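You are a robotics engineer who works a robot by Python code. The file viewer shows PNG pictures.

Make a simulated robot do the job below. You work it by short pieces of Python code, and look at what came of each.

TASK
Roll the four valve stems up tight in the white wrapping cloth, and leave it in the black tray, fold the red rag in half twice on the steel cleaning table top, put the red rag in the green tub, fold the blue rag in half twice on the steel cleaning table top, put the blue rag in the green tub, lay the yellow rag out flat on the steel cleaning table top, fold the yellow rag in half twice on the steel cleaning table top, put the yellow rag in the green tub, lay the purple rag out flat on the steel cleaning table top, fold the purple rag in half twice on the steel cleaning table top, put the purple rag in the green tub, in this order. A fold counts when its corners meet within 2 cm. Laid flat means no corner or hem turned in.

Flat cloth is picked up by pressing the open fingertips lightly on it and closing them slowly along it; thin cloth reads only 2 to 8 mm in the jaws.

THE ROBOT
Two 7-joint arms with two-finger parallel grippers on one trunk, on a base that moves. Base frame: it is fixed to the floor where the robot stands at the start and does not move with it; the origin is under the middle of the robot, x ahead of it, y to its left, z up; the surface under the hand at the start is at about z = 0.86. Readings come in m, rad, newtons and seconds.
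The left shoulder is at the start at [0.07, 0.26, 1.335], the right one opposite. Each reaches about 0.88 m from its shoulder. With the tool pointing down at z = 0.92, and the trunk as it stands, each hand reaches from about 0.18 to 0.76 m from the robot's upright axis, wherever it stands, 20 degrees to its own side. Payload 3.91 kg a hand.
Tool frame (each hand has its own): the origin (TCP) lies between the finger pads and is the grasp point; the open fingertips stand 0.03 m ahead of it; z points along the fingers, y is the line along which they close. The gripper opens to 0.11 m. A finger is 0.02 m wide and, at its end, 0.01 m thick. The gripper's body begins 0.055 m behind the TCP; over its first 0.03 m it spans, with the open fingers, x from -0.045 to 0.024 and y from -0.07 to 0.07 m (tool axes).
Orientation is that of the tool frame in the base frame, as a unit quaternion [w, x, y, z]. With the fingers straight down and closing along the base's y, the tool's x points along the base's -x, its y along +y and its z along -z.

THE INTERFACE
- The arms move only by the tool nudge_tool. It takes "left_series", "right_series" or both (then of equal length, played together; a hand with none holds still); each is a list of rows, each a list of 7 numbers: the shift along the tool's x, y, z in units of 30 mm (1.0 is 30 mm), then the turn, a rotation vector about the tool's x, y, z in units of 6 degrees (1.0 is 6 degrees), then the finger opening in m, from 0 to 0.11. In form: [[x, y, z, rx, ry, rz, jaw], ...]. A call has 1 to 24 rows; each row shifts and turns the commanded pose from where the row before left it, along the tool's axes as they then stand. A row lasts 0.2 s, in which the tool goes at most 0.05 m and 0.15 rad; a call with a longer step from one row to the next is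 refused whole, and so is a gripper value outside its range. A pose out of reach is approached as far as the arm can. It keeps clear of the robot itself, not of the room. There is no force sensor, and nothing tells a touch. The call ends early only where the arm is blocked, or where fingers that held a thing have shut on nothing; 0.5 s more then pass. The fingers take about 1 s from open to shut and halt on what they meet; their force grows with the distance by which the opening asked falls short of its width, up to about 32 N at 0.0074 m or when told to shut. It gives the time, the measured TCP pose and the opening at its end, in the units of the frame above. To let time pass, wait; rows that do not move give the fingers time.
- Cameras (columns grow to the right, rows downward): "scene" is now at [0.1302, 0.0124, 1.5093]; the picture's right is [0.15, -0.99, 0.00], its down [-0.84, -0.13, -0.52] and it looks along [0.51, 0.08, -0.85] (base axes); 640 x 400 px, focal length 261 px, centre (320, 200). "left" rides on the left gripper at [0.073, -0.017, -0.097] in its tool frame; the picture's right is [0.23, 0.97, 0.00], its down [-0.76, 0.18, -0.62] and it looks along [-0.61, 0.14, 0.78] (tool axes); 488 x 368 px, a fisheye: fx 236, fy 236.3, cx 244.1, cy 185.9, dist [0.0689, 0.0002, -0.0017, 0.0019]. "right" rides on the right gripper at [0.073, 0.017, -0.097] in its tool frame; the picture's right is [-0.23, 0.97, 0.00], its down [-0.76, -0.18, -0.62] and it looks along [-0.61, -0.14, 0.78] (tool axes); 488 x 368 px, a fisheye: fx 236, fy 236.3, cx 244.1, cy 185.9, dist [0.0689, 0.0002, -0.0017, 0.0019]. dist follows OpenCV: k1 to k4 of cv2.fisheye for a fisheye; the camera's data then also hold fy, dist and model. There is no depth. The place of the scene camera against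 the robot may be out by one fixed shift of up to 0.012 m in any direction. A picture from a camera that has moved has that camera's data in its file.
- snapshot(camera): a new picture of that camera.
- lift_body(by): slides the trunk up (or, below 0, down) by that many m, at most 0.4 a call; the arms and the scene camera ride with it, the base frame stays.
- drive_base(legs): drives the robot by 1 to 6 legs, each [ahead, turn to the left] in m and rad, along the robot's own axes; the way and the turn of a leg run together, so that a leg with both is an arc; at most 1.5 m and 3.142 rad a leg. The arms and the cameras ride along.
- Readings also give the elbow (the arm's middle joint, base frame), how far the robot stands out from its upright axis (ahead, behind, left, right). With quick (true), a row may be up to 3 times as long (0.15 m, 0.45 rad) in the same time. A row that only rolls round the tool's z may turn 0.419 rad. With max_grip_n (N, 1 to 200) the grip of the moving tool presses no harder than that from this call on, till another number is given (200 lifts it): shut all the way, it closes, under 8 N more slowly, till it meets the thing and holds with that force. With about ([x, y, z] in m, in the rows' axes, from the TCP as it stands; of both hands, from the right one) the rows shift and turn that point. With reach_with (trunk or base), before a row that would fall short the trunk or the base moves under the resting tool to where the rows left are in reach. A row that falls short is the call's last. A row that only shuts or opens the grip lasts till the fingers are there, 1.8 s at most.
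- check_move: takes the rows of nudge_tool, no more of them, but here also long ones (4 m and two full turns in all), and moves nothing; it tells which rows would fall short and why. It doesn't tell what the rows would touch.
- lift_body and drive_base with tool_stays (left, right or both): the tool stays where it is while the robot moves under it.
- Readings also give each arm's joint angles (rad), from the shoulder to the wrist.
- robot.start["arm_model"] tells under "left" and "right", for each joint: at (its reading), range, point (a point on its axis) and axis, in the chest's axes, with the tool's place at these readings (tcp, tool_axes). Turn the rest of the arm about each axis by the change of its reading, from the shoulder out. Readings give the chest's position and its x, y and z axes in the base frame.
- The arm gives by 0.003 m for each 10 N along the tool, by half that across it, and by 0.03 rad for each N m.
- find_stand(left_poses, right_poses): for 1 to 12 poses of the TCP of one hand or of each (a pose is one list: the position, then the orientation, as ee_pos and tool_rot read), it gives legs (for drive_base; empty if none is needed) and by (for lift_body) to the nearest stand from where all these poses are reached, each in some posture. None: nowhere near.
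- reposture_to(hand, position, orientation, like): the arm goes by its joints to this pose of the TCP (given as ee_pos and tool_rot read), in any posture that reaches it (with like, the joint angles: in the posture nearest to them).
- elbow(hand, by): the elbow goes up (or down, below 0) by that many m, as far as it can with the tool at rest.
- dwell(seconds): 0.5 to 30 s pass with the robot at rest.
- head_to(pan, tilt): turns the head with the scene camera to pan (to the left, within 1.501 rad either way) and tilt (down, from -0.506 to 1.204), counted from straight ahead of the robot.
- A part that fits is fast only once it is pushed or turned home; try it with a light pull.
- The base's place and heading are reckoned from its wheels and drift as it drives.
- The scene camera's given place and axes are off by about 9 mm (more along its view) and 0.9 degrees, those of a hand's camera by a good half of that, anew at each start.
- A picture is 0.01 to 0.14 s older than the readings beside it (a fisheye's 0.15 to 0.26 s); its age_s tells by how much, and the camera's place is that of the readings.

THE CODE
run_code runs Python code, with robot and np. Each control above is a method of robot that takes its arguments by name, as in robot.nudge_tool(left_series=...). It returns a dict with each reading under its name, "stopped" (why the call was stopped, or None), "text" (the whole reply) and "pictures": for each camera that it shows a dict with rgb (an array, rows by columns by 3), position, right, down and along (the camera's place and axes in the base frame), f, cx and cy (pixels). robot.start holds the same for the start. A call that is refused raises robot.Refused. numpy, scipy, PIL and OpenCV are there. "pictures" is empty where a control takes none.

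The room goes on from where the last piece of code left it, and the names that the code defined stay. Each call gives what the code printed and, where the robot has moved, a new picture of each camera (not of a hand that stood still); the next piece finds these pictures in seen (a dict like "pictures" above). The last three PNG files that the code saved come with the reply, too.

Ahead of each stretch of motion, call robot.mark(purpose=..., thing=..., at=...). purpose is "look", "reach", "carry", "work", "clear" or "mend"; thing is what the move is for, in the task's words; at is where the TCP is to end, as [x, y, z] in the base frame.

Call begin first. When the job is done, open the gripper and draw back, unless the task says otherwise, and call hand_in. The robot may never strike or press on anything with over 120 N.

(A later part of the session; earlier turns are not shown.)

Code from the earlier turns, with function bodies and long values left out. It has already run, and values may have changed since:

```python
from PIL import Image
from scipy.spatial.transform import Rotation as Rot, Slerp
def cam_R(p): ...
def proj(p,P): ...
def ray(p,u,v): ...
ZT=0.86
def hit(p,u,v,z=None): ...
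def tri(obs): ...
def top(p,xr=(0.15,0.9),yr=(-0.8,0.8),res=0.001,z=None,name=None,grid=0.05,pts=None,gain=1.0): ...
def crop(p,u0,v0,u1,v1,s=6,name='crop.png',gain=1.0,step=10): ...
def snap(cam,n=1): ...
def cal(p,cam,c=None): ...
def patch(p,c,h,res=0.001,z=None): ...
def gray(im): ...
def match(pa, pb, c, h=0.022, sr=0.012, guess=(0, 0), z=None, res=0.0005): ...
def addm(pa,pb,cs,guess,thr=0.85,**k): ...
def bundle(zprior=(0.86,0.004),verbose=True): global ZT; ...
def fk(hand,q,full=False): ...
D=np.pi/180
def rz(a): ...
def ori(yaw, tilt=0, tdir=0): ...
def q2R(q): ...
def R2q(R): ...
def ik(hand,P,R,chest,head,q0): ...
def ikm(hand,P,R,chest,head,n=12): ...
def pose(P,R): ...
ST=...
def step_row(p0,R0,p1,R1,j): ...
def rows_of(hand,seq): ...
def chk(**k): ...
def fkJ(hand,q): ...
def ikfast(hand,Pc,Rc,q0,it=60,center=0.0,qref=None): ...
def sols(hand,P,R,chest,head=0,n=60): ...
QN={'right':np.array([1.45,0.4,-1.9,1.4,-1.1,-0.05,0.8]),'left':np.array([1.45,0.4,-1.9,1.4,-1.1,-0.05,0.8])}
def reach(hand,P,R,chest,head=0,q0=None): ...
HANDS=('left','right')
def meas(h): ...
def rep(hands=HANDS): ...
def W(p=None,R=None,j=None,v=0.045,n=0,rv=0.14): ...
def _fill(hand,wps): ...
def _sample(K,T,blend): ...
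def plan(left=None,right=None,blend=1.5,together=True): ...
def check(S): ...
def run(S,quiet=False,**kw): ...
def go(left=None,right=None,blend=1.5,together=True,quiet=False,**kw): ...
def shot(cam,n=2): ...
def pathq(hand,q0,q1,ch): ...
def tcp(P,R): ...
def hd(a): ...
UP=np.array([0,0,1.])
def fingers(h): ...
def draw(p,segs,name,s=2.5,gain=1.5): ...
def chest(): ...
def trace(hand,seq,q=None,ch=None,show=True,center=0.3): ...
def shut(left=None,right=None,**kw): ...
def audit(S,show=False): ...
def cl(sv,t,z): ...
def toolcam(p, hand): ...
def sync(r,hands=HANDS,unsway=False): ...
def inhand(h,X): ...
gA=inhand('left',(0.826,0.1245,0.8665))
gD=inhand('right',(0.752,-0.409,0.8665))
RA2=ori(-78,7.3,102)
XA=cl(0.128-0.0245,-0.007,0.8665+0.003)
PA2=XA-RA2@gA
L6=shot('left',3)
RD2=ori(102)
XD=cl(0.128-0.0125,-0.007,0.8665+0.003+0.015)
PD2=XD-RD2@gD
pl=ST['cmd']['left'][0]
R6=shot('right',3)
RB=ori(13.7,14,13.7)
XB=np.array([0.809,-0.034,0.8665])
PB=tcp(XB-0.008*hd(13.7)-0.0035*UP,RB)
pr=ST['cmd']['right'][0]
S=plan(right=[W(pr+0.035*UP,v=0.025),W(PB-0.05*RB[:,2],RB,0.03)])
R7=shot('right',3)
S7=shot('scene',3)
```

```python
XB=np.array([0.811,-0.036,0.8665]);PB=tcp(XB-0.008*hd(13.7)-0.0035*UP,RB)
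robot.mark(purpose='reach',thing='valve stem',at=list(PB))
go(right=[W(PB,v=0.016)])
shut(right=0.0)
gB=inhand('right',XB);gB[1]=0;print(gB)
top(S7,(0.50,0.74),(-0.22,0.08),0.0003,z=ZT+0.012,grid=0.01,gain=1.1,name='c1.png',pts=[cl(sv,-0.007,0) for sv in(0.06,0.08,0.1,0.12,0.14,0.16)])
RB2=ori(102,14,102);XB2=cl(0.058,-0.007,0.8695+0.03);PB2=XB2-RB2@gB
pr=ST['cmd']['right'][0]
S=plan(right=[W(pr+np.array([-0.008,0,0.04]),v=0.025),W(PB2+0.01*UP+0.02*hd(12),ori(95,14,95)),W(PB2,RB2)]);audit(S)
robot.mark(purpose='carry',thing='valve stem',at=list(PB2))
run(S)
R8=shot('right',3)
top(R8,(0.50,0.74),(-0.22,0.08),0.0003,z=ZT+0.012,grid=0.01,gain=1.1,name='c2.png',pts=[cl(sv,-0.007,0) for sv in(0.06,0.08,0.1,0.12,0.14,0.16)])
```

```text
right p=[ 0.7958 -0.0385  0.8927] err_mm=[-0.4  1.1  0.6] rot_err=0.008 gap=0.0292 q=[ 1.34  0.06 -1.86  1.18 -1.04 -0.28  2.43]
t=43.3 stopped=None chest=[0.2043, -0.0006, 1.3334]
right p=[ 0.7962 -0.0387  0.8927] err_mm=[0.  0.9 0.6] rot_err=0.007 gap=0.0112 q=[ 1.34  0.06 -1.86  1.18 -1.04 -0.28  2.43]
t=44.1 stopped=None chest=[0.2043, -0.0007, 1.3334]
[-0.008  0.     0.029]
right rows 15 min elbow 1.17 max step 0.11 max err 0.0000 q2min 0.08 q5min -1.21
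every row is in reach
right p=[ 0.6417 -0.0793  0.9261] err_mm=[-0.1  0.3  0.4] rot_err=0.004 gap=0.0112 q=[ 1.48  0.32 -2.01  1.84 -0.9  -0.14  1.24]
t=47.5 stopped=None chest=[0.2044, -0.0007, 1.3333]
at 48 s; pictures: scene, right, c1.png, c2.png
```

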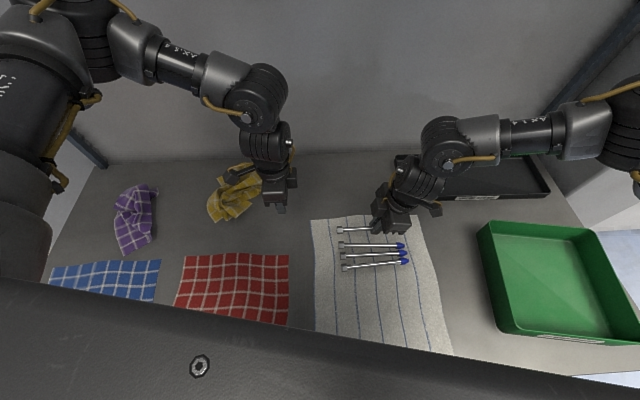

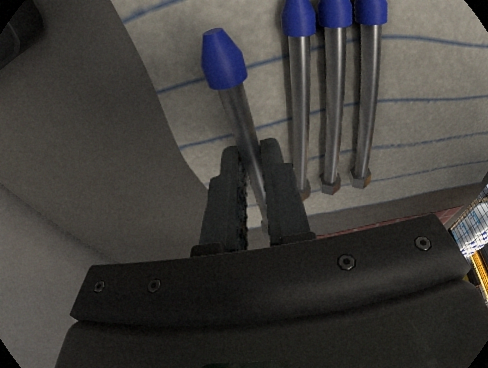

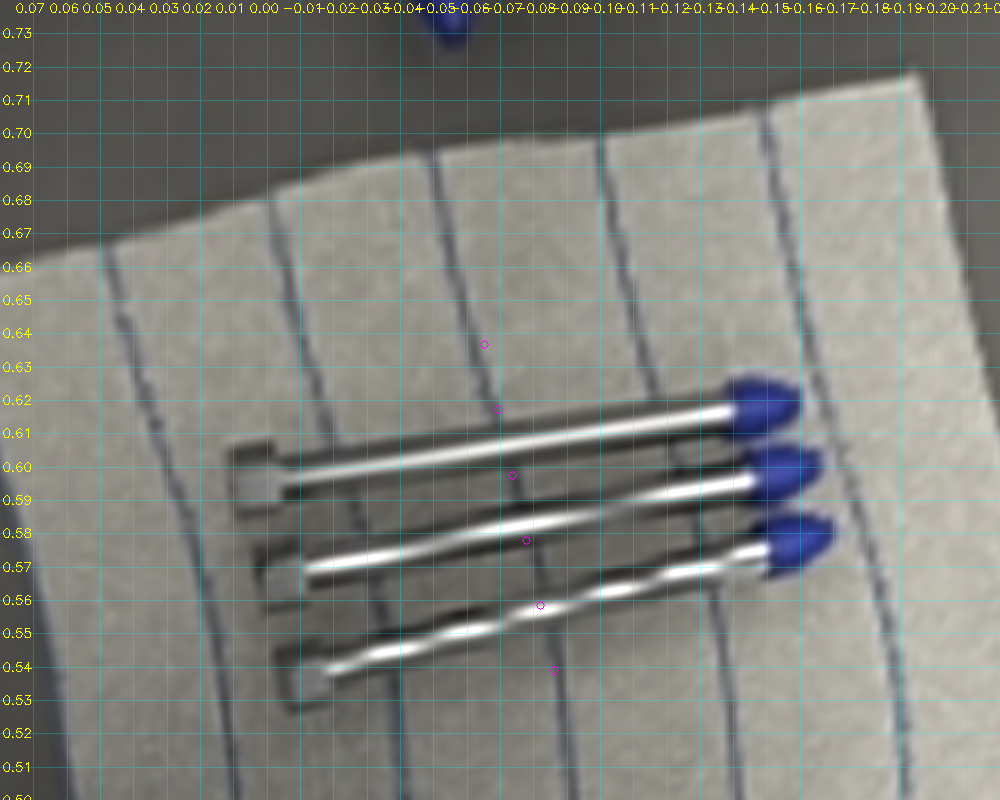

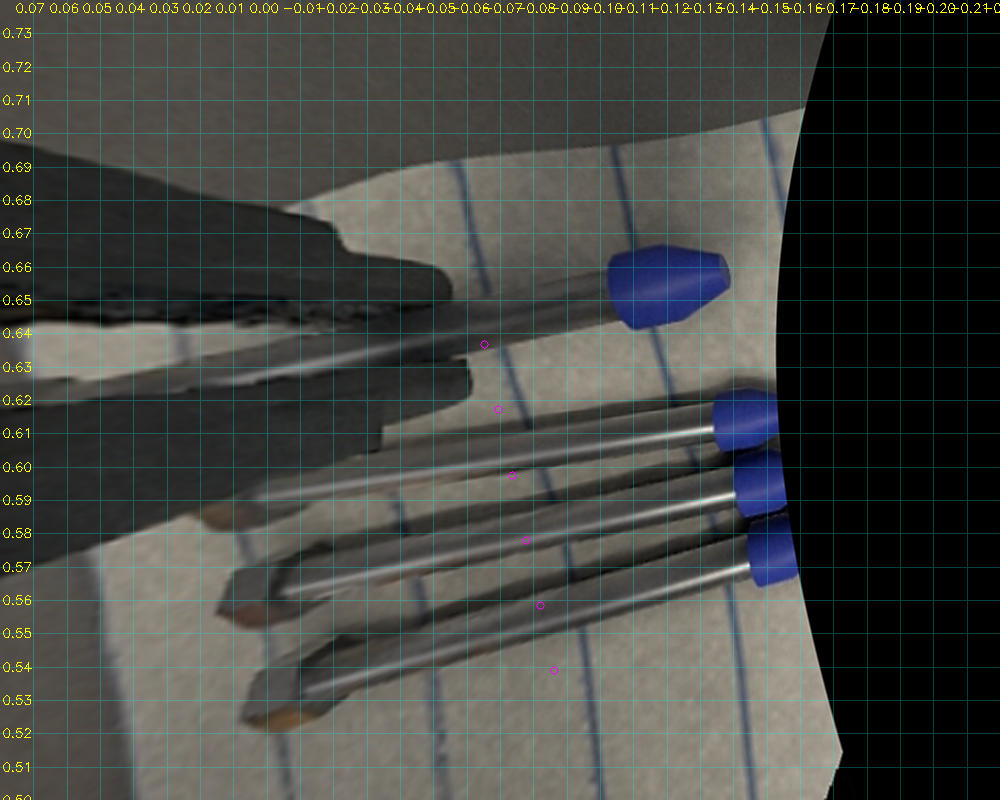

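```python
def stemB(sv,dz): return cl(sv,-0.007,0.8695+dz)-RB2@gB
robot.mark(purpose='carry',thing='valve stem',at=list(stemB(0.09,0)))
go(right=[W(stemB(0.062,0.002),v=0.014),W(stemB(0.090,0.0015),v=0.007),W(stemB(0.090,0.0),n=0.5)],blend=1.0)
robot.mark(purpose='clear',thing='valve stem',at=list(stemB(0.09,0.03)))
shut(right=0.018)
pr=ST['cmd']['right'][0]
RLp,RRp=ori(-78),ori(102)
EL=cl(0.025,0.085,0.925);ER=cl(0.025,-0.085,0.925)
S=plan(left=[W(n=2),W(EL+0.02*UP+0.02*hd(102),RLp,0.035,v=0.035),W(EL,v=0.02)],right=[W(pr+0.035*UP,v=0.02),W(ER+0.012*UP,RRp,0.035,v=0.035),W(ER,v=0.02)]);audit(S)
robot.mark(purpose='reach',thing='white wrapping cloth',at=list(ER))
run(S)
R9=shot('right',3);L9=shot('left',3)
pts=[cl(sv,t,0) for sv in(0.0,0.025,0.09) for t in(-0.085,0.085)]
top(R9,(0.50,0.76),(-0.25,0.08),0.0003,z=ZT+0.002,grid=0.01,gain=1.1,name='c2.png',pts=pts)
top(L9,(0.50,0.76),(-0.18,0.15),0.0003,z=ZT+0.002,grid=0.01,gain=1.4,name='c1.png',pts=pts)
```

```text
right p=[ 0.611  -0.086   0.8953] err_mm=[ 0.5  0.2 -0.4] rot_err=0.002 gap=0.0109 q=[ 1.41  0.33 -2.05  1.89 -0.86 -0.24  1.25]
t=49.6 stopped=None chest=[0.2046, -0.0008, 1.333]
right p=[ 0.6112 -0.0858  0.8961] err_mm=[0.7 0.4 0.4] rot_err=0.002 gap=0.0180 q=[ 1.41  0.33 -2.05  1.89 -0.86 -0.24  1.25]
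t=50.1 stopped=None chest=[0.2043, -0.0007, 1.333]
left rows 9 min elbow 1.67 max step 0.08 max err 0.0000 q2min 0.03 q5min -1.12
right rows 9 min elbow 1.71 max step 0.06 max err 0.0000 q2min 0.27 q5min -1.09
every row is in reach
left p=[0.6528 0.0323 0.9245] err_mm=[ 0.9  0.4 -0.5] rot_err=0.006 gap=0.0340 q=[ 1.49  0.03 -2.    1.66 -1.14 -0.11  1.82]
right p=[ 0.6883 -0.1338  0.9252] err_mm=[1.1 0.5 0.2] rot_err=0.007 gap=0.0350 q=[ 1.56  0.26 -2.1   1.7  -1.04 -0.08  1.22]
t=52.4 stopped=None chest=[0.2042, -0.0008, 1.3331]
at 52 s; pictures: scene, right, left, c2.png, c1.png
```

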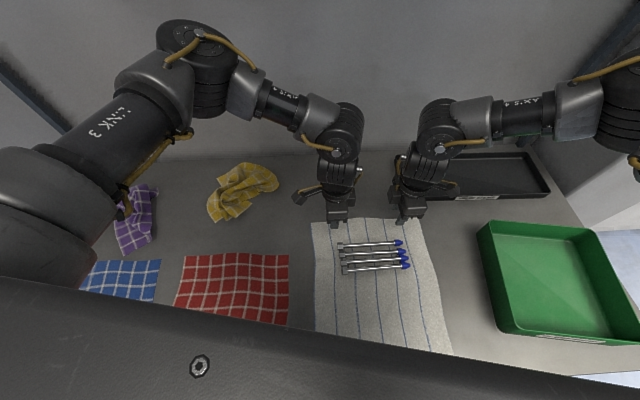

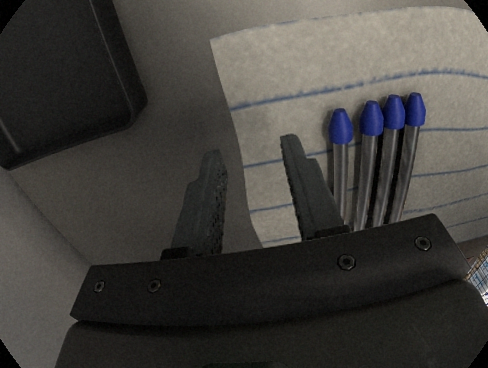

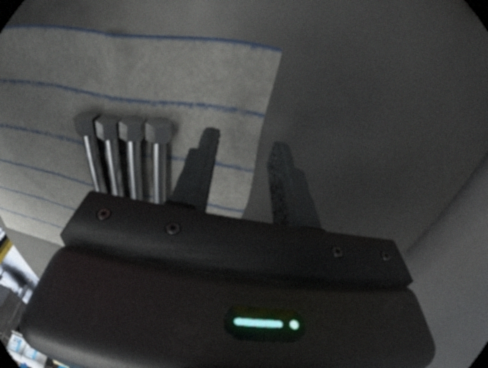

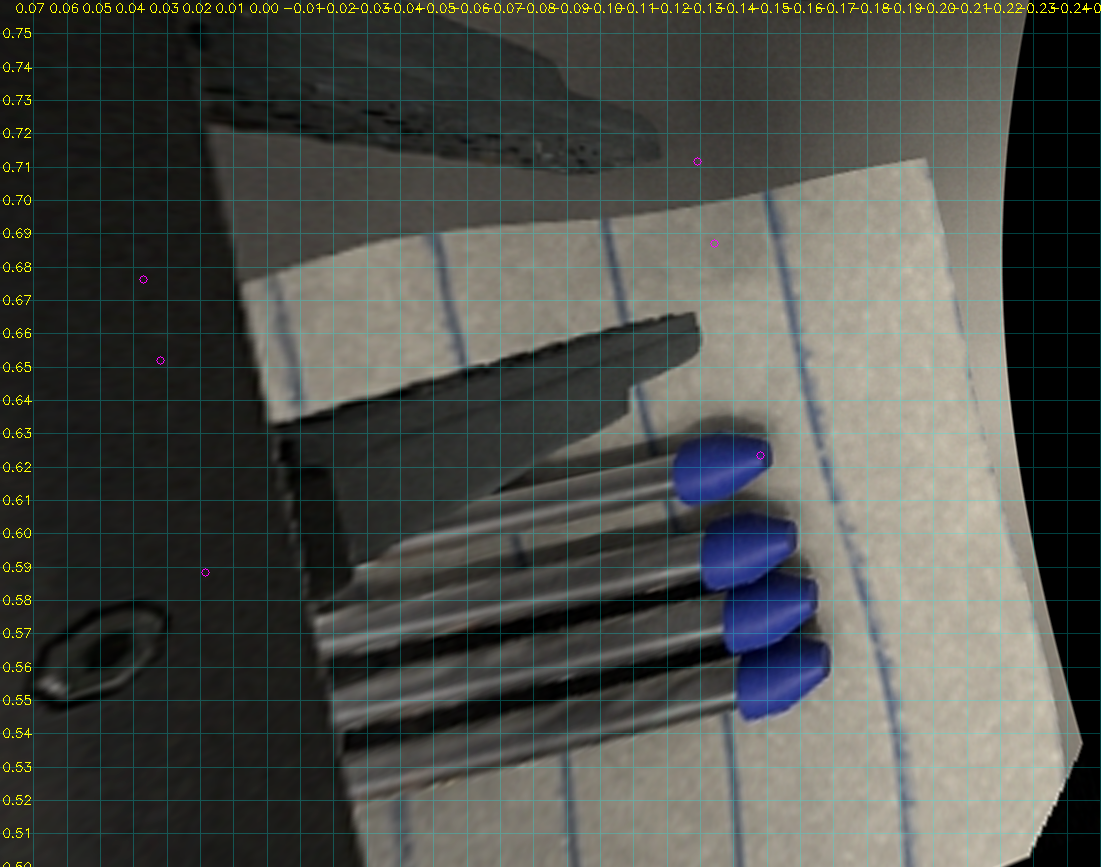

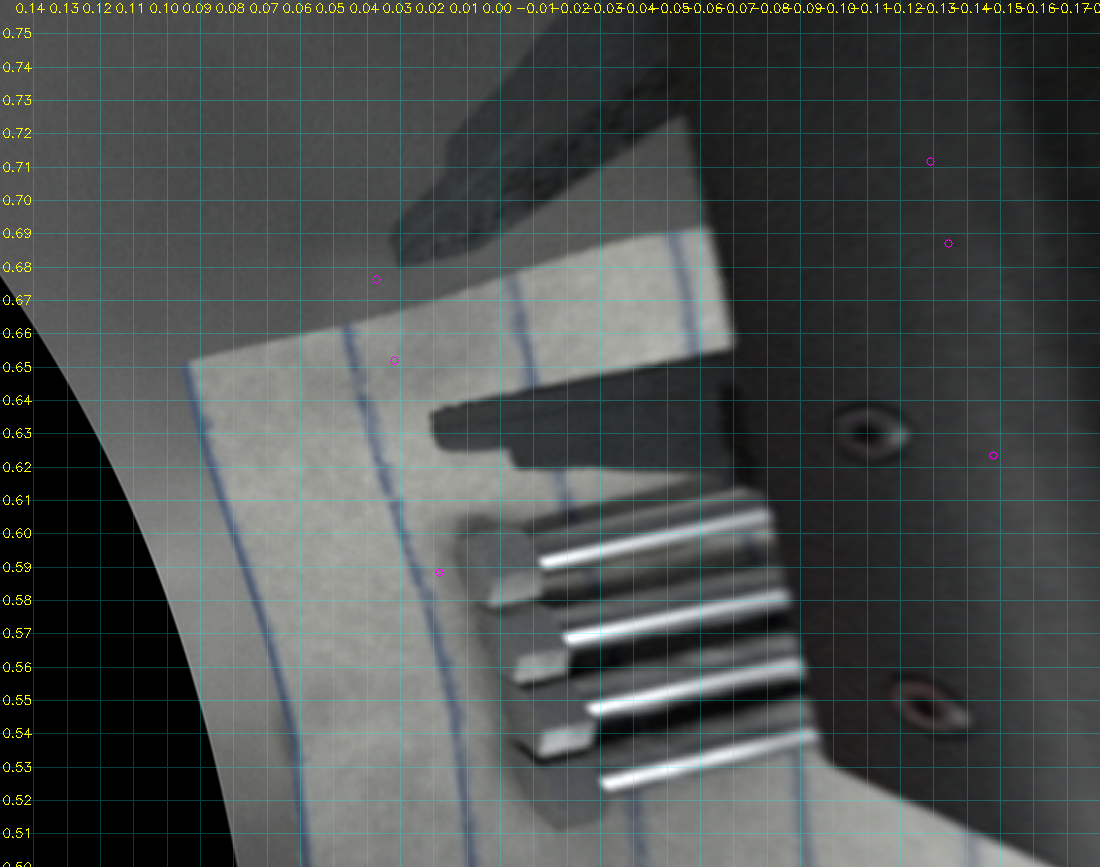

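```python
EL=cl(0.0345,0.082,0.888);ER=cl(0.0345,-0.088,0.888)
robot.mark(purpose='reach',thing='white wrapping cloth',at=list(ER))
go(left=[W(EL+0.012*UP,v=0.02),W(EL,v=0.006)],right=[W(ER+0.012*UP,v=0.02),W(ER,v=0.006)],blend=1.0)
```

```text
left p=[0.6441 0.0272 0.8912] err_mm=[0.9 0.2 3.2] rot_err=0.003 gap=0.0340 q=[ 1.42  0.01 -2.03  1.6  -1.11 -0.16  1.79]
right p=[ 0.6794 -0.1387  0.891 ] err_mm=[0.8 0.5 3. ] rot_err=0.003 gap=0.0350 q=[ 1.48  0.25 -2.12  1.67 -1.01 -0.14  1.19]
t=53.7 stopped=None chest=[0.2027, -0.0007, 1.3334]
at 54 s; pictures: scene, right, left
```

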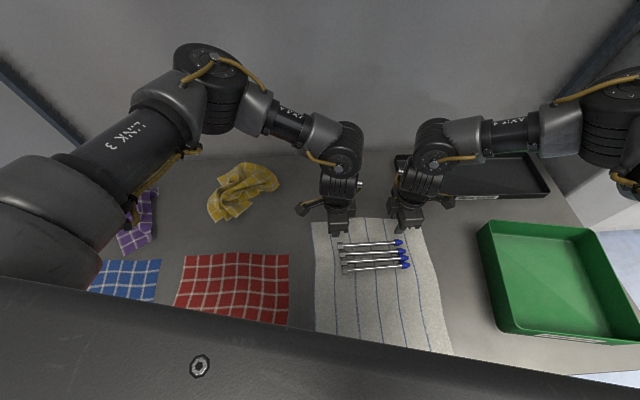

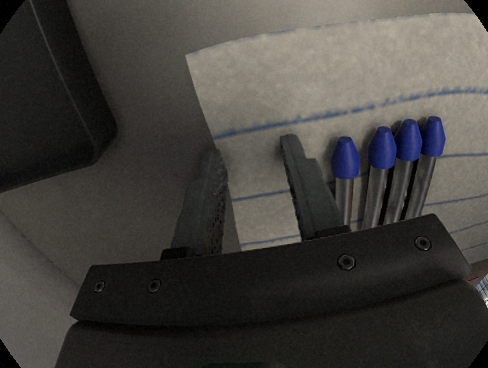

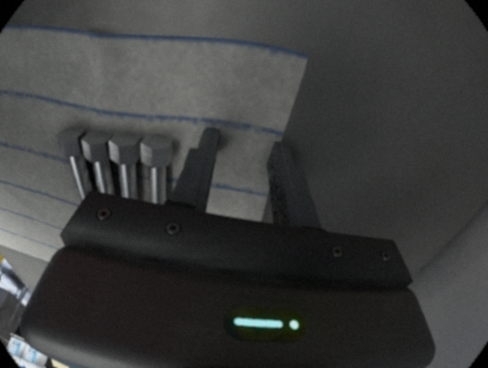

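```python
ZC=0.861
def close_along(shift,dz=0.0,step=0.006,end=0.0,**kw):
    # shift: {hand: unit vector along which the hand moves by half the closing (or zeros)}
    S={}
    n=int(np.ceil(max(ST['jaw'][h]-end for h in shift)/step))
    for h,d in shift.items():
        p,R=ST['cmd'][h];j0=ST['jaw'][h]
        S[h]=[(p+np.array(d)*(j0-end)*(i/n)/2+UP*dz*min(1,i/2),R,j0+(end-j0)*i/n) for i in range(1,n+1)]
        S[h].append(S[h][-1])
    return run(S,**kw)
robot.mark(purpose='reach',thing='white wrapping cloth',at=list(ER-0.017*hd(12)))
close_along({'left':-hd(12),'right':-hd(12)},dz=0.001)
```

```text
left p=[0.6274 0.0236 0.8912] err_mm=[1.3 0.2 2.2] rot_err=0.003 gap=0.0017 q=[ 1.41  0.   -2.02  1.66 -1.13 -0.19  1.85]
right p=[ 0.6621 -0.1418  0.8911] err_mm=[0.7 1.1 2.1] rot_err=0.006 gap=0.0017 q=[ 1.49  0.27 -2.14  1.74 -1.   -0.18  1.23]
t=55.5 stopped=None chest=[0.2035, -0.0007, 1.333]
at 55 s; pictures: scene, right, left
```

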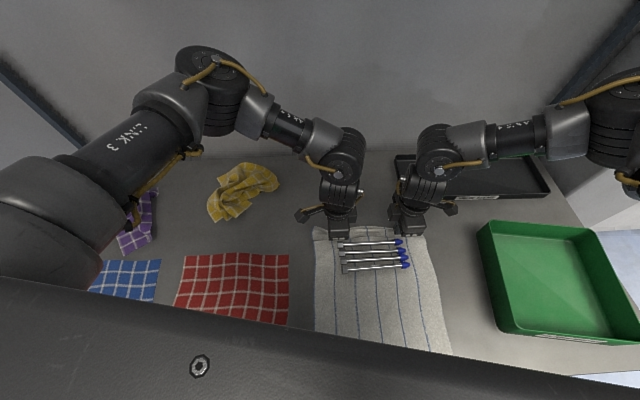

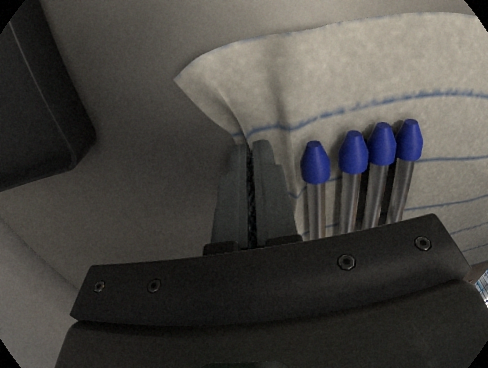

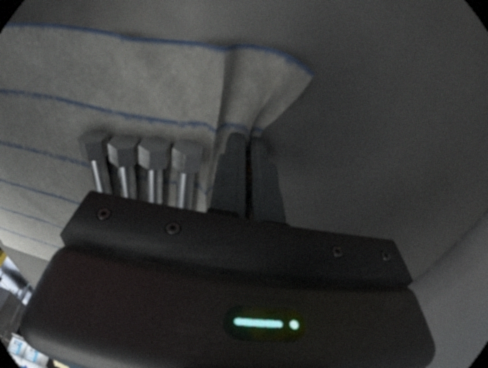

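```python
R10=shot('right',3);L10=shot('left',3);S10=shot('scene',3)
a=crop(R10,150,10,370,240,4,None,1.5,20);b=crop(L10,150,10,370,240,4,None,1.9,20)
Image.fromarray(np.hstack([a,b])).save('c1.png')
crop(S10,300,205,450,285,10,'c2.png',1.2)
```

```text
at 55 s; pictures: c1.png, c2.png
```

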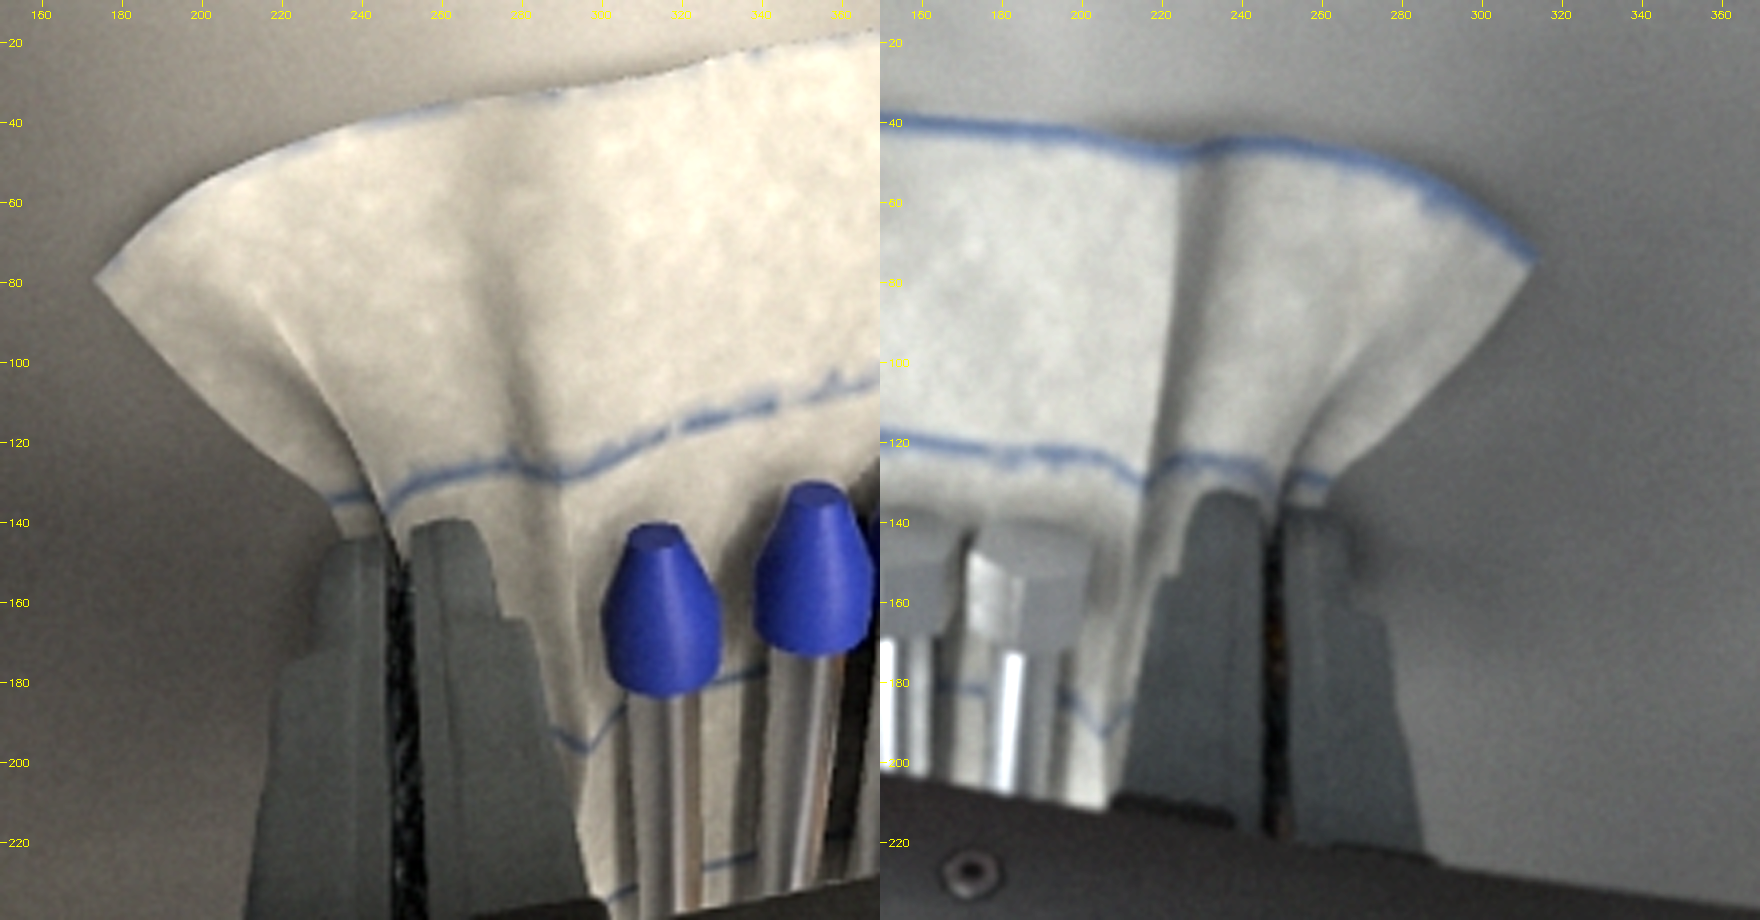

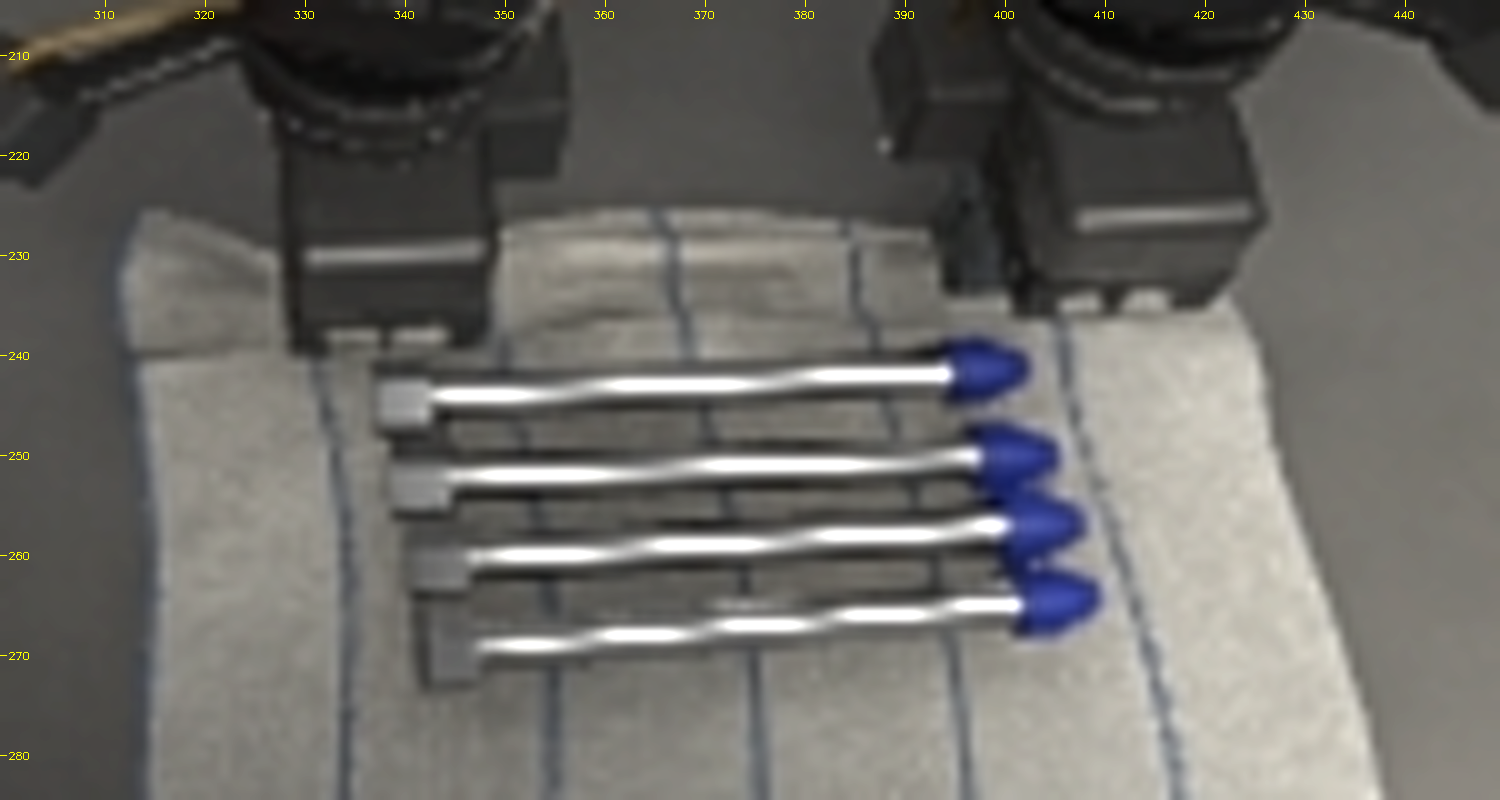

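```python
TL,TR=0.082,-0.088
def both(sv,h,tilt=0,j=None,tl=None,tr=None,**k):
    tl=TL if tl is None else tl;tr=TR if tr is None else tr
    RL_,RR_=ori(-78,tilt,12),ori(102,tilt,12)
    return W(tcp(cl(sv,tl,ZC+h),RL_),RL_,j,**k),W(tcp(cl(sv,tr,ZC+h),RR_),RR_,j,**k)
def two(ws): return dict(left=[w[0] for w in ws],right=[w[1] for w in ws])
S=plan(**two([both(0.055,0.035,v=0.015),both(0.072,0.075,5,v=0.012),both(0.092,0.10,12,v=0.012)]));audit(S)
robot.mark(purpose='work',thing='white wrapping cloth',at=list(S['right'][-1][0]))
run(S)
S11=shot('scene',3);crop(S11,300,205,450,305,10,'c2.png',1.2)
```

```text
left rows 11 min elbow 1.66 max step 0.08 max err 0.0000 q2min -0.18 q5min -1.17
right rows 11 min elbow 1.75 max step 0.07 max err 0.0000 q2min 0.30 q5min -1.09
every row is in reach
left p=[0.5825 0.0141 0.9897] err_mm=[ 1.6  0.3 -0.6] rot_err=0.006 gap=0.0017 q=[ 1.71 -0.17 -2.06  2.06 -1.22 -0.25  2.4 ]
right p=[ 0.6172 -0.1523  0.9902] err_mm=[ 1.   0.2 -0.1] rot_err=0.005 gap=0.0017 q=[ 1.68  0.33 -2.1   2.24 -1.12 -0.41  1.62]
t=58.1 stopped=None chest=[0.2045, -0.001, 1.3329]
at 58 s; pictures: scene, right, left, c2.png
```

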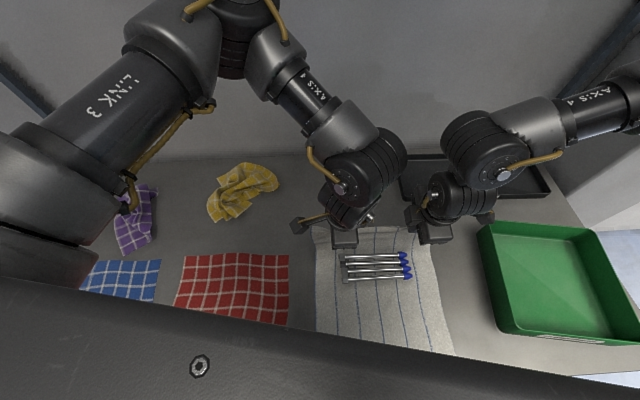

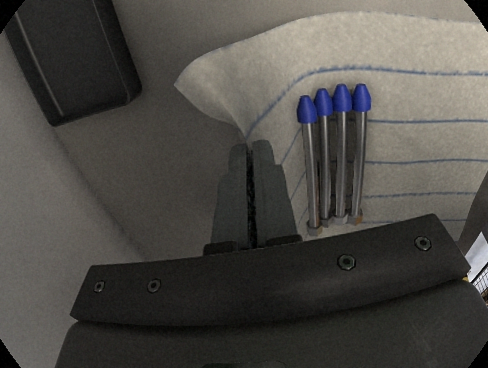

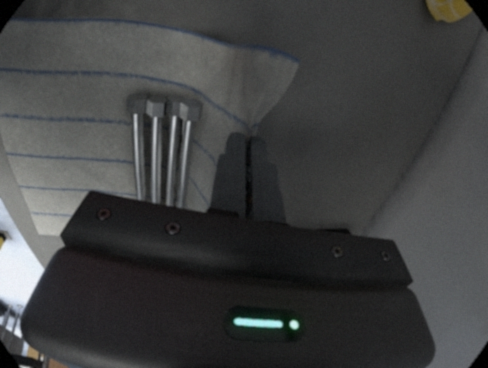

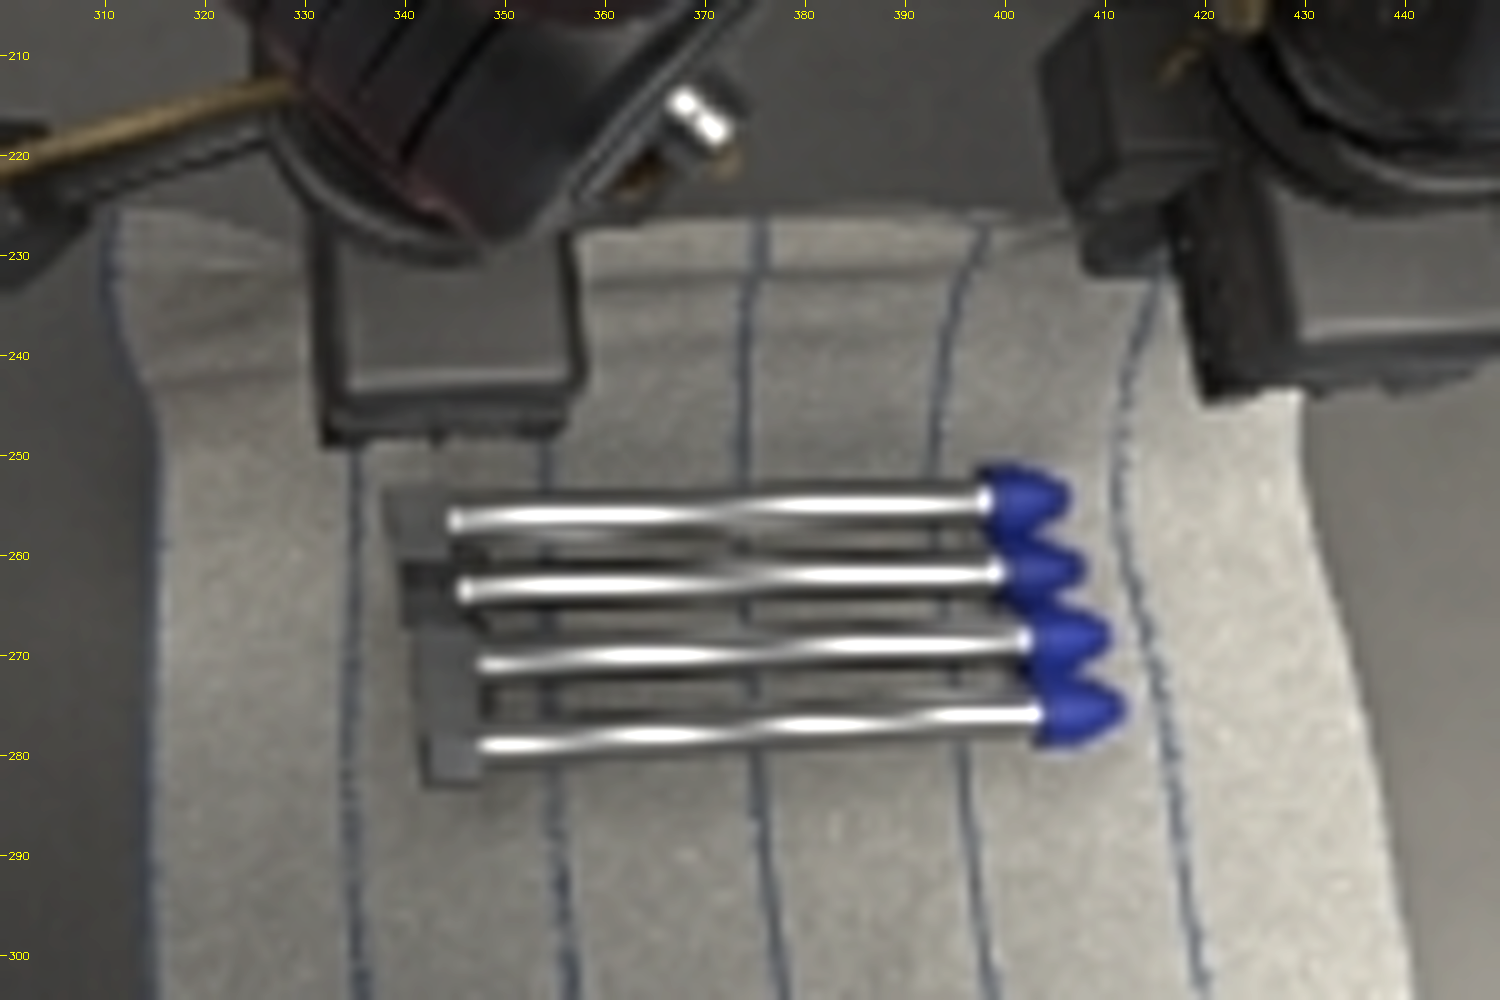

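```python
R11=shot('right',3);L11=shot('left',3)
def sth(X): d=np.array(X)-np.array([0.694,-0.046,ZC]);return np.array([-d@hd(12),d@hd(102),d[2]])
def blobs(p,box=None):
    im=p['rgb'].astype(int);m=((im[...,2]-im[...,0]>35)&(im[...,2]-im[...,1]>35)).astype(np.uint8);return m
a=crop(R11,270,60,400,250,5,None,1.5,10);b=crop(L11,100,60,230,250,5,None,1.9,10)
Image.fromarray(np.hstack([a,b])).save('c1.png')
for a,b in[((401.5,254.3),(306.5,109)),((403,261.3),(324,102)),((405.5,268),(343,98)),((407,275.3),(361.5,97))]:
    X,e=tri([(S11,*a),(R11,*b)]);print('cap',sth(X),e, sth(hit(R11,*b,ZC+.009)))
for a,b in[((341,256.5),(189,111)),((342.5,263.5),(174,108)),((344,271),(156,106)),((345,279),(137,104))]:
    X,e=tri([(S11,*a),(L11,*b)]);print('head',sth(X),e, sth(hit(L11,*b,ZC+.009)))
```

```text
cap [ 0.124 -0.08   0.019] [np.float64(0.0002), np.float64(0.0002)] [ 0.124 -0.076  0.009]
cap [ 0.14  -0.082  0.012] [np.float64(0.0003), np.float64(0.0003)] [ 0.141 -0.081  0.009]
cap [ 0.157 -0.085  0.012] [np.float64(0.0002), np.float64(0.0002)] [ 0.158 -0.083  0.009]
cap [ 0.174 -0.084  0.011] [np.float64(0.0004), np.float64(0.0004)] [ 0.174 -0.083  0.009]
head [0.125 0.074 0.029] [np.float64(0.0003), np.float64(0.0003)] [0.124 0.066 0.009]
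head [0.139 0.07  0.017] [np.float64(0.0001), np.float64(0.0002)] [0.139 0.067 0.009]
head [0.156 0.068 0.011] [np.float64(0.0003), np.float64(0.0003)] [0.156 0.068 0.009]
head [0.175 0.067 0.007] [np.float64(0.0004), np.float64(0.0004)] [0.174 0.068 0.009]
at 61 s; pictures: c1.png
```

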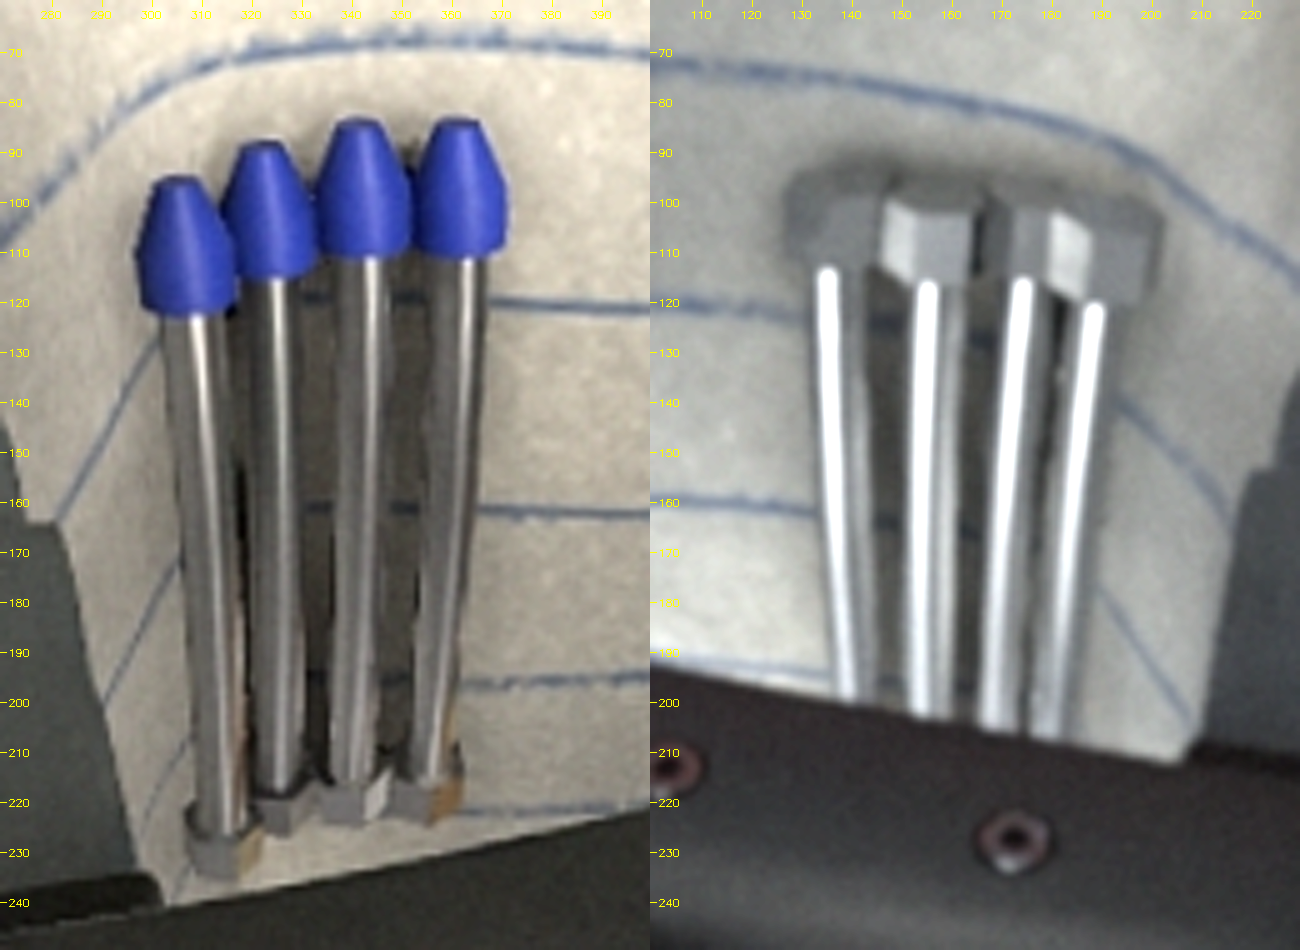

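```python
c,h=chest()
def tst(ws,dx,dz=0):
    out=[]
    for w2 in ws:
        o=''
        for hand,w in zip(HANDS,w2):
            q,e,er,pts=reach(hand,w['p'],w['R'],c+np.array([dx,0,dz]),h)
            o+=('%s(%.2f %.2f %.2f %.2f %.2f)'%(hand[0],q[1],q[3],q[4],q[5],q[6]) if e+er*.25<.002 else hand[0]+' X%.3f'%(e+er*.25))+' '
        out.append(o)
    return out
for dx,dz in[(-0.08,0),(-0.11,0),(-0.14,0),(-0.11,0.05),(-0.14,0.05)]:
    print(dx,dz)
    for nm,o in zip(['tuck','grip-25','g60','g60far','g-25far'],tst([both(0.205,0.003,20),both(0.165,0.005,-25,tl=0.055,tr=-0.075),both(0.165,0.03,60,tl=0.055,tr=-0.075),both(0.11,0.03,60,tl=0.055,tr=-0.075),both(0.11,0.005,-25,tl=0.055,tr=-0.075)],dx,dz)): print('  ',nm,o)
```

```text
-0.08 0
   tuck l(-0.36 1.88 -1.35 -0.53 2.55) r(0.41 2.21 -1.10 -0.90 1.51) 
   grip-25 l(-0.09 1.29 -1.07 0.38 1.63) r(0.14 1.44 -1.12 0.39 1.08) 
   g60 l X0.032 r(0.30 2.16 -1.03 -1.85 1.61) 
   g60far l(0.01 1.71 -0.48 -1.97 0.81) r(0.13 2.05 -0.97 -1.66 1.80) 
   g-25far l(-0.15 1.04 -1.07 0.55 1.47) r(0.02 1.14 -1.13 0.56 0.92) 
-0.11 0
   tuck l(-0.30 1.82 -1.32 -0.52 2.41) r(0.47 2.13 -1.09 -0.84 1.35) 
   grip-25 l(-0.14 1.14 -1.08 0.47 1.54) r(0.09 1.29 -1.13 0.47 0.98) 
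   g60 l X0.008 r(0.22 2.11 -1.02 -1.75 1.74) 
   g60far l(0.02 1.66 -0.44 -1.89 0.78) r(0.51 2.00 0.74 -0.85 -1.27) 
   g-25far l(-0.23 0.87 -1.01 0.73 1.43) r(-0.07 0.95 -1.11 0.71 0.83) 
-0.14 0
   tuck l(-0.24 1.74 -1.30 -0.52 2.26) r(0.51 2.04 -1.07 -0.78 1.21) 
   grip-25 l(-0.20 0.97 -1.06 0.61 1.46) r(0.03 1.12 -1.13 0.57 0.88) 
   g60 l(-0.02 1.67 -0.47 -1.95 0.80) r(0.52 2.06 0.75 -0.81 -1.35) 
   g60far l(0.02 1.60 -0.38 -1.81 0.73) r(0.55 1.92 0.70 -0.88 -1.08) 
   g-25far l(-0.32 0.72 -0.80 0.97 1.52) r(-0.20 0.54 -1.24 0.92 0.58) 
-0.11 0.05
   tuck l(-0.24 1.66 -1.35 -0.66 2.23) r(0.55 1.99 -1.05 -0.92 1.03) 
   grip-25 l(-0.19 0.95 -1.08 0.47 1.42) r(0.05 1.12 -1.14 0.43 0.88) 
   g60 l(-0.06 1.56 -0.56 -1.93 0.99) r(0.51 1.95 0.75 -0.65 -1.31) 
   g60far l(-0.03 1.50 -0.53 -1.79 0.97) r(0.51 1.83 0.72 -0.73 -1.13) 
   g-25far l(-0.30 0.70 -0.86 0.83 1.46) r(-0.14 0.76 -1.01 0.79 0.82) 
-0.14 0.05
   tuck l(-0.18 1.59 -1.32 -0.66 2.08) r(0.56 1.90 -1.02 -0.86 0.92) 
   grip-25 l(-0.27 0.78 -0.99 0.67 1.41) r(-0.03 0.92 -1.13 0.58 0.79) 
   g60 l(-0.06 1.51 -0.55 -1.85 0.98) r(0.53 1.89 0.73 -0.69 -1.20) 
   g60far l(-0.04 1.43 -0.51 -1.71 0.95) r(0.53 1.76 0.67 -0.75 -0.98) 
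   g-25far l X0.013 r X0.028
at 61 s; pictures: none, as the robot has not moved
```

```python
def roll_ori(hand,tilt,splay,head=12):
    R=ori(head-90,splay,head-90) if hand=='left' else ori(head+90,splay,head+90)
    return Rot.from_rotvec(hd(head-90)*tilt*D).as_matrix()@R
print(roll_ori('left',30,0)[:,2],roll_ori('left',0,20)[:,2],roll_ori('right',0,20)[:,2])
def arc(hand,sv,t,h0,h1,t0,t1,splay,n=14):
    out=[]
    for u in np.linspace(0,1,n):
        R=roll_ori(hand,t0+(t1-t0)*u,splay);out.append((tcp(cl(sv,t,ZC+h0+(h1-h0)*u),R),R,0.04))
    return out
for dx,hh,dz in[(-0.10,0,0),(-0.10,-8,0),(-0.13,0,0),(-0.13,-8,0),(-0.16,0,0)]:
  for sp in(0,15,25):
    o=''
    for hand,t in(('left',0.05),('right',-0.065)):
        sq=arc(hand,0.16,t,0.005,0.03,-25,70,sp)
        tr=trace(hand,[sq[0]]*3+sq,q=QN[hand]+np.array([0,0,0,0,0,0,.6]),ch=(c+np.array([dx,0,dz]),hh),show=False)[3:]
        bad=np.where(tr[:,8]>0.002)[0]
        o+=' | %s ok to %3.0f step %.2f q2min %.2f q4 %.2f-%.2f q5 %.2f q6 %.2f q7 %.1f..%.1f'%(hand[0],70 if len(bad)==0 else -25+95*(bad[0]-1)/13,tr[1:,7].max(),tr[:,1].min(),tr[:,3].min(),tr[:,3].max(),tr[:,4].min(),tr[:,5].min(),tr[0,6],tr[-1,6])
    print(dx,hh,sp,o)
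```

```text
[ 0.489  0.104 -0.866] [ 0.071 -0.335 -0.94 ] [-0.071  0.335 -0.94 ]
-0.1 0 0  | l ok to  26 step 1.74 q2min -0.38 q4 1.15-1.71 q5 -1.45 q6 -1.99 q7 1.5..0.6 | r ok to  70 step 0.64 q2min 0.08 q4 1.32-2.17 q5 -1.13 q6 -1.98 q7 1.0..1.7
-0.1 0 15  | l ok to  33 step 1.29 q2min -0.38 q4 1.37-1.88 q5 -1.45 q6 -1.99 q7 1.5..1.2 | r ok to  70 step 0.44 q2min 0.27 q4 1.34-2.15 q5 -1.04 q6 -0.93 q7 0.9..-1.1
-0.1 0 25  | l ok to  70 step 0.46 q2min -0.09 q4 1.47-1.99 q5 -1.07 q6 -1.93 q7 1.5..1.5 | r ok to  70 step 0.27 q2min 0.37 q4 1.33-2.09 q5 -0.99 q6 -0.63 q7 0.9..-0.9
-0.1 -8 0  | l ok to  26 step 0.17 q2min -0.38 q4 1.36-1.83 q5 -1.45 q6 -0.91 q7 1.7..2.7 | r ok to  70 step 1.31 q2min -0.15 q4 1.09-2.08 q5 -1.14 q6 -1.31 q7 0.9..-1.4
-0.1 -8 15  | l ok to  33 step 0.31 q2min -0.38 q4 1.55-2.00 q5 -1.45 q6 -1.03 q7 1.6..3.0 | r ok to  70 step 0.41 q2min 0.03 q4 1.13-2.07 q5 -1.05 q6 -0.88 q7 0.9..-1.1
-0.1 -8 25  | l ok to  63 step 0.72 q2min -0.10 q4 1.63-2.07 q5 -1.19 q6 -1.99 q7 1.5..1.2 | r ok to  70 step 0.26 q2min 0.13 q4 1.12-2.00 q5 -0.99 q6 -0.59 q7 0.8..-0.9
-0.13 0 0  | l ok to  33 step 1.59 q2min -0.38 q4 0.98-1.62 q5 -1.45 q6 -1.99 q7 1.5..0.7 | r ok to  70 step 1.57 q2min 0.02 q4 1.15-2.10 q5 -1.13 q6 -1.29 q7 0.9..-1.4
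-0.13 0 15  | l ok to  41 step 1.14 q2min -0.38 q4 1.23-1.80 q5 -1.45 q6 -1.93 q7 1.5..1.3 | r ok to  70 step 0.39 q2min 0.20 q4 1.18-2.08 q5 -1.05 q6 -0.87 q7 0.9..-1.0
-0.13 0 25  | l ok to  70 step 0.46 q2min -0.11 q4 1.34-1.94 q5 -0.97 q6 -1.84 q7 1.4..1.5 | r ok to  70 step 0.25 q2min 0.30 q4 1.17-2.02 q5 -0.99 q6 -0.58 q7 0.8..-0.8
-0.13 -8 0  | l ok to  33 step 0.19 q2min -0.38 q4 1.22-1.75 q5 -1.45 q6 -0.93 q7 1.6..2.6 | r ok to  70 step 0.99 q2min -0.24 q4 0.90-2.01 q5 -1.13 q6 -1.21 q7 0.8..-1.3
-0.13 -8 15  | l ok to  41 step 0.34 q2min -0.38 q4 1.43-1.94 q5 -1.45 q6 -1.02 q7 1.6..3.0 | r ok to  70 step 0.36 q2min -0.07 q4 0.94-1.99 q5 -1.03 q6 -0.82 q7 0.8..-1.0
-0.13 -8 25  | l ok to  70 step 0.43 q2min 0.05 q4 1.52-2.03 q5 -1.05 q6 -1.96 q7 1.5..1.5 | r ok to  70 step 0.27 q2min 0.03 q4 0.94-1.92 q5 -0.97 q6 -0.54 q7 0.8..-0.8
-0.16 0 0  | l ok to  33 step 1.12 q2min -0.38 q4 0.81-1.53 q5 -1.45 q6 -1.97 q7 1.5..1.0 | r ok to  70 step 1.04 q2min -0.06 q4 0.96-2.03 q5 -1.12 q6 -1.21 q7 0.8..-1.3
-0.16 0 15  | l ok to  48 step 1.09 q2min -0.38 q4 1.06-1.73 q5 -1.45 q6 -1.83 q7 1.4..1.4 | r ok to  70 step 0.35 q2min 0.11 q4 0.99-2.01 q5 -1.03 q6 -0.81 q7 0.8..-0.9
-0.16 0 25  | l ok to  70 step 0.54 q2min -0.15 q4 1.20-1.88 q5 -0.93 q6 -1.73 q7 1.4..1.5 | r ok to  70 step 0.25 q2min 0.20 q4 0.98-1.94 q5 -0.97 q6 -0.53 q7 0.8..-0.8
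at 61 s; pictures: none, as the robot has not moved
```

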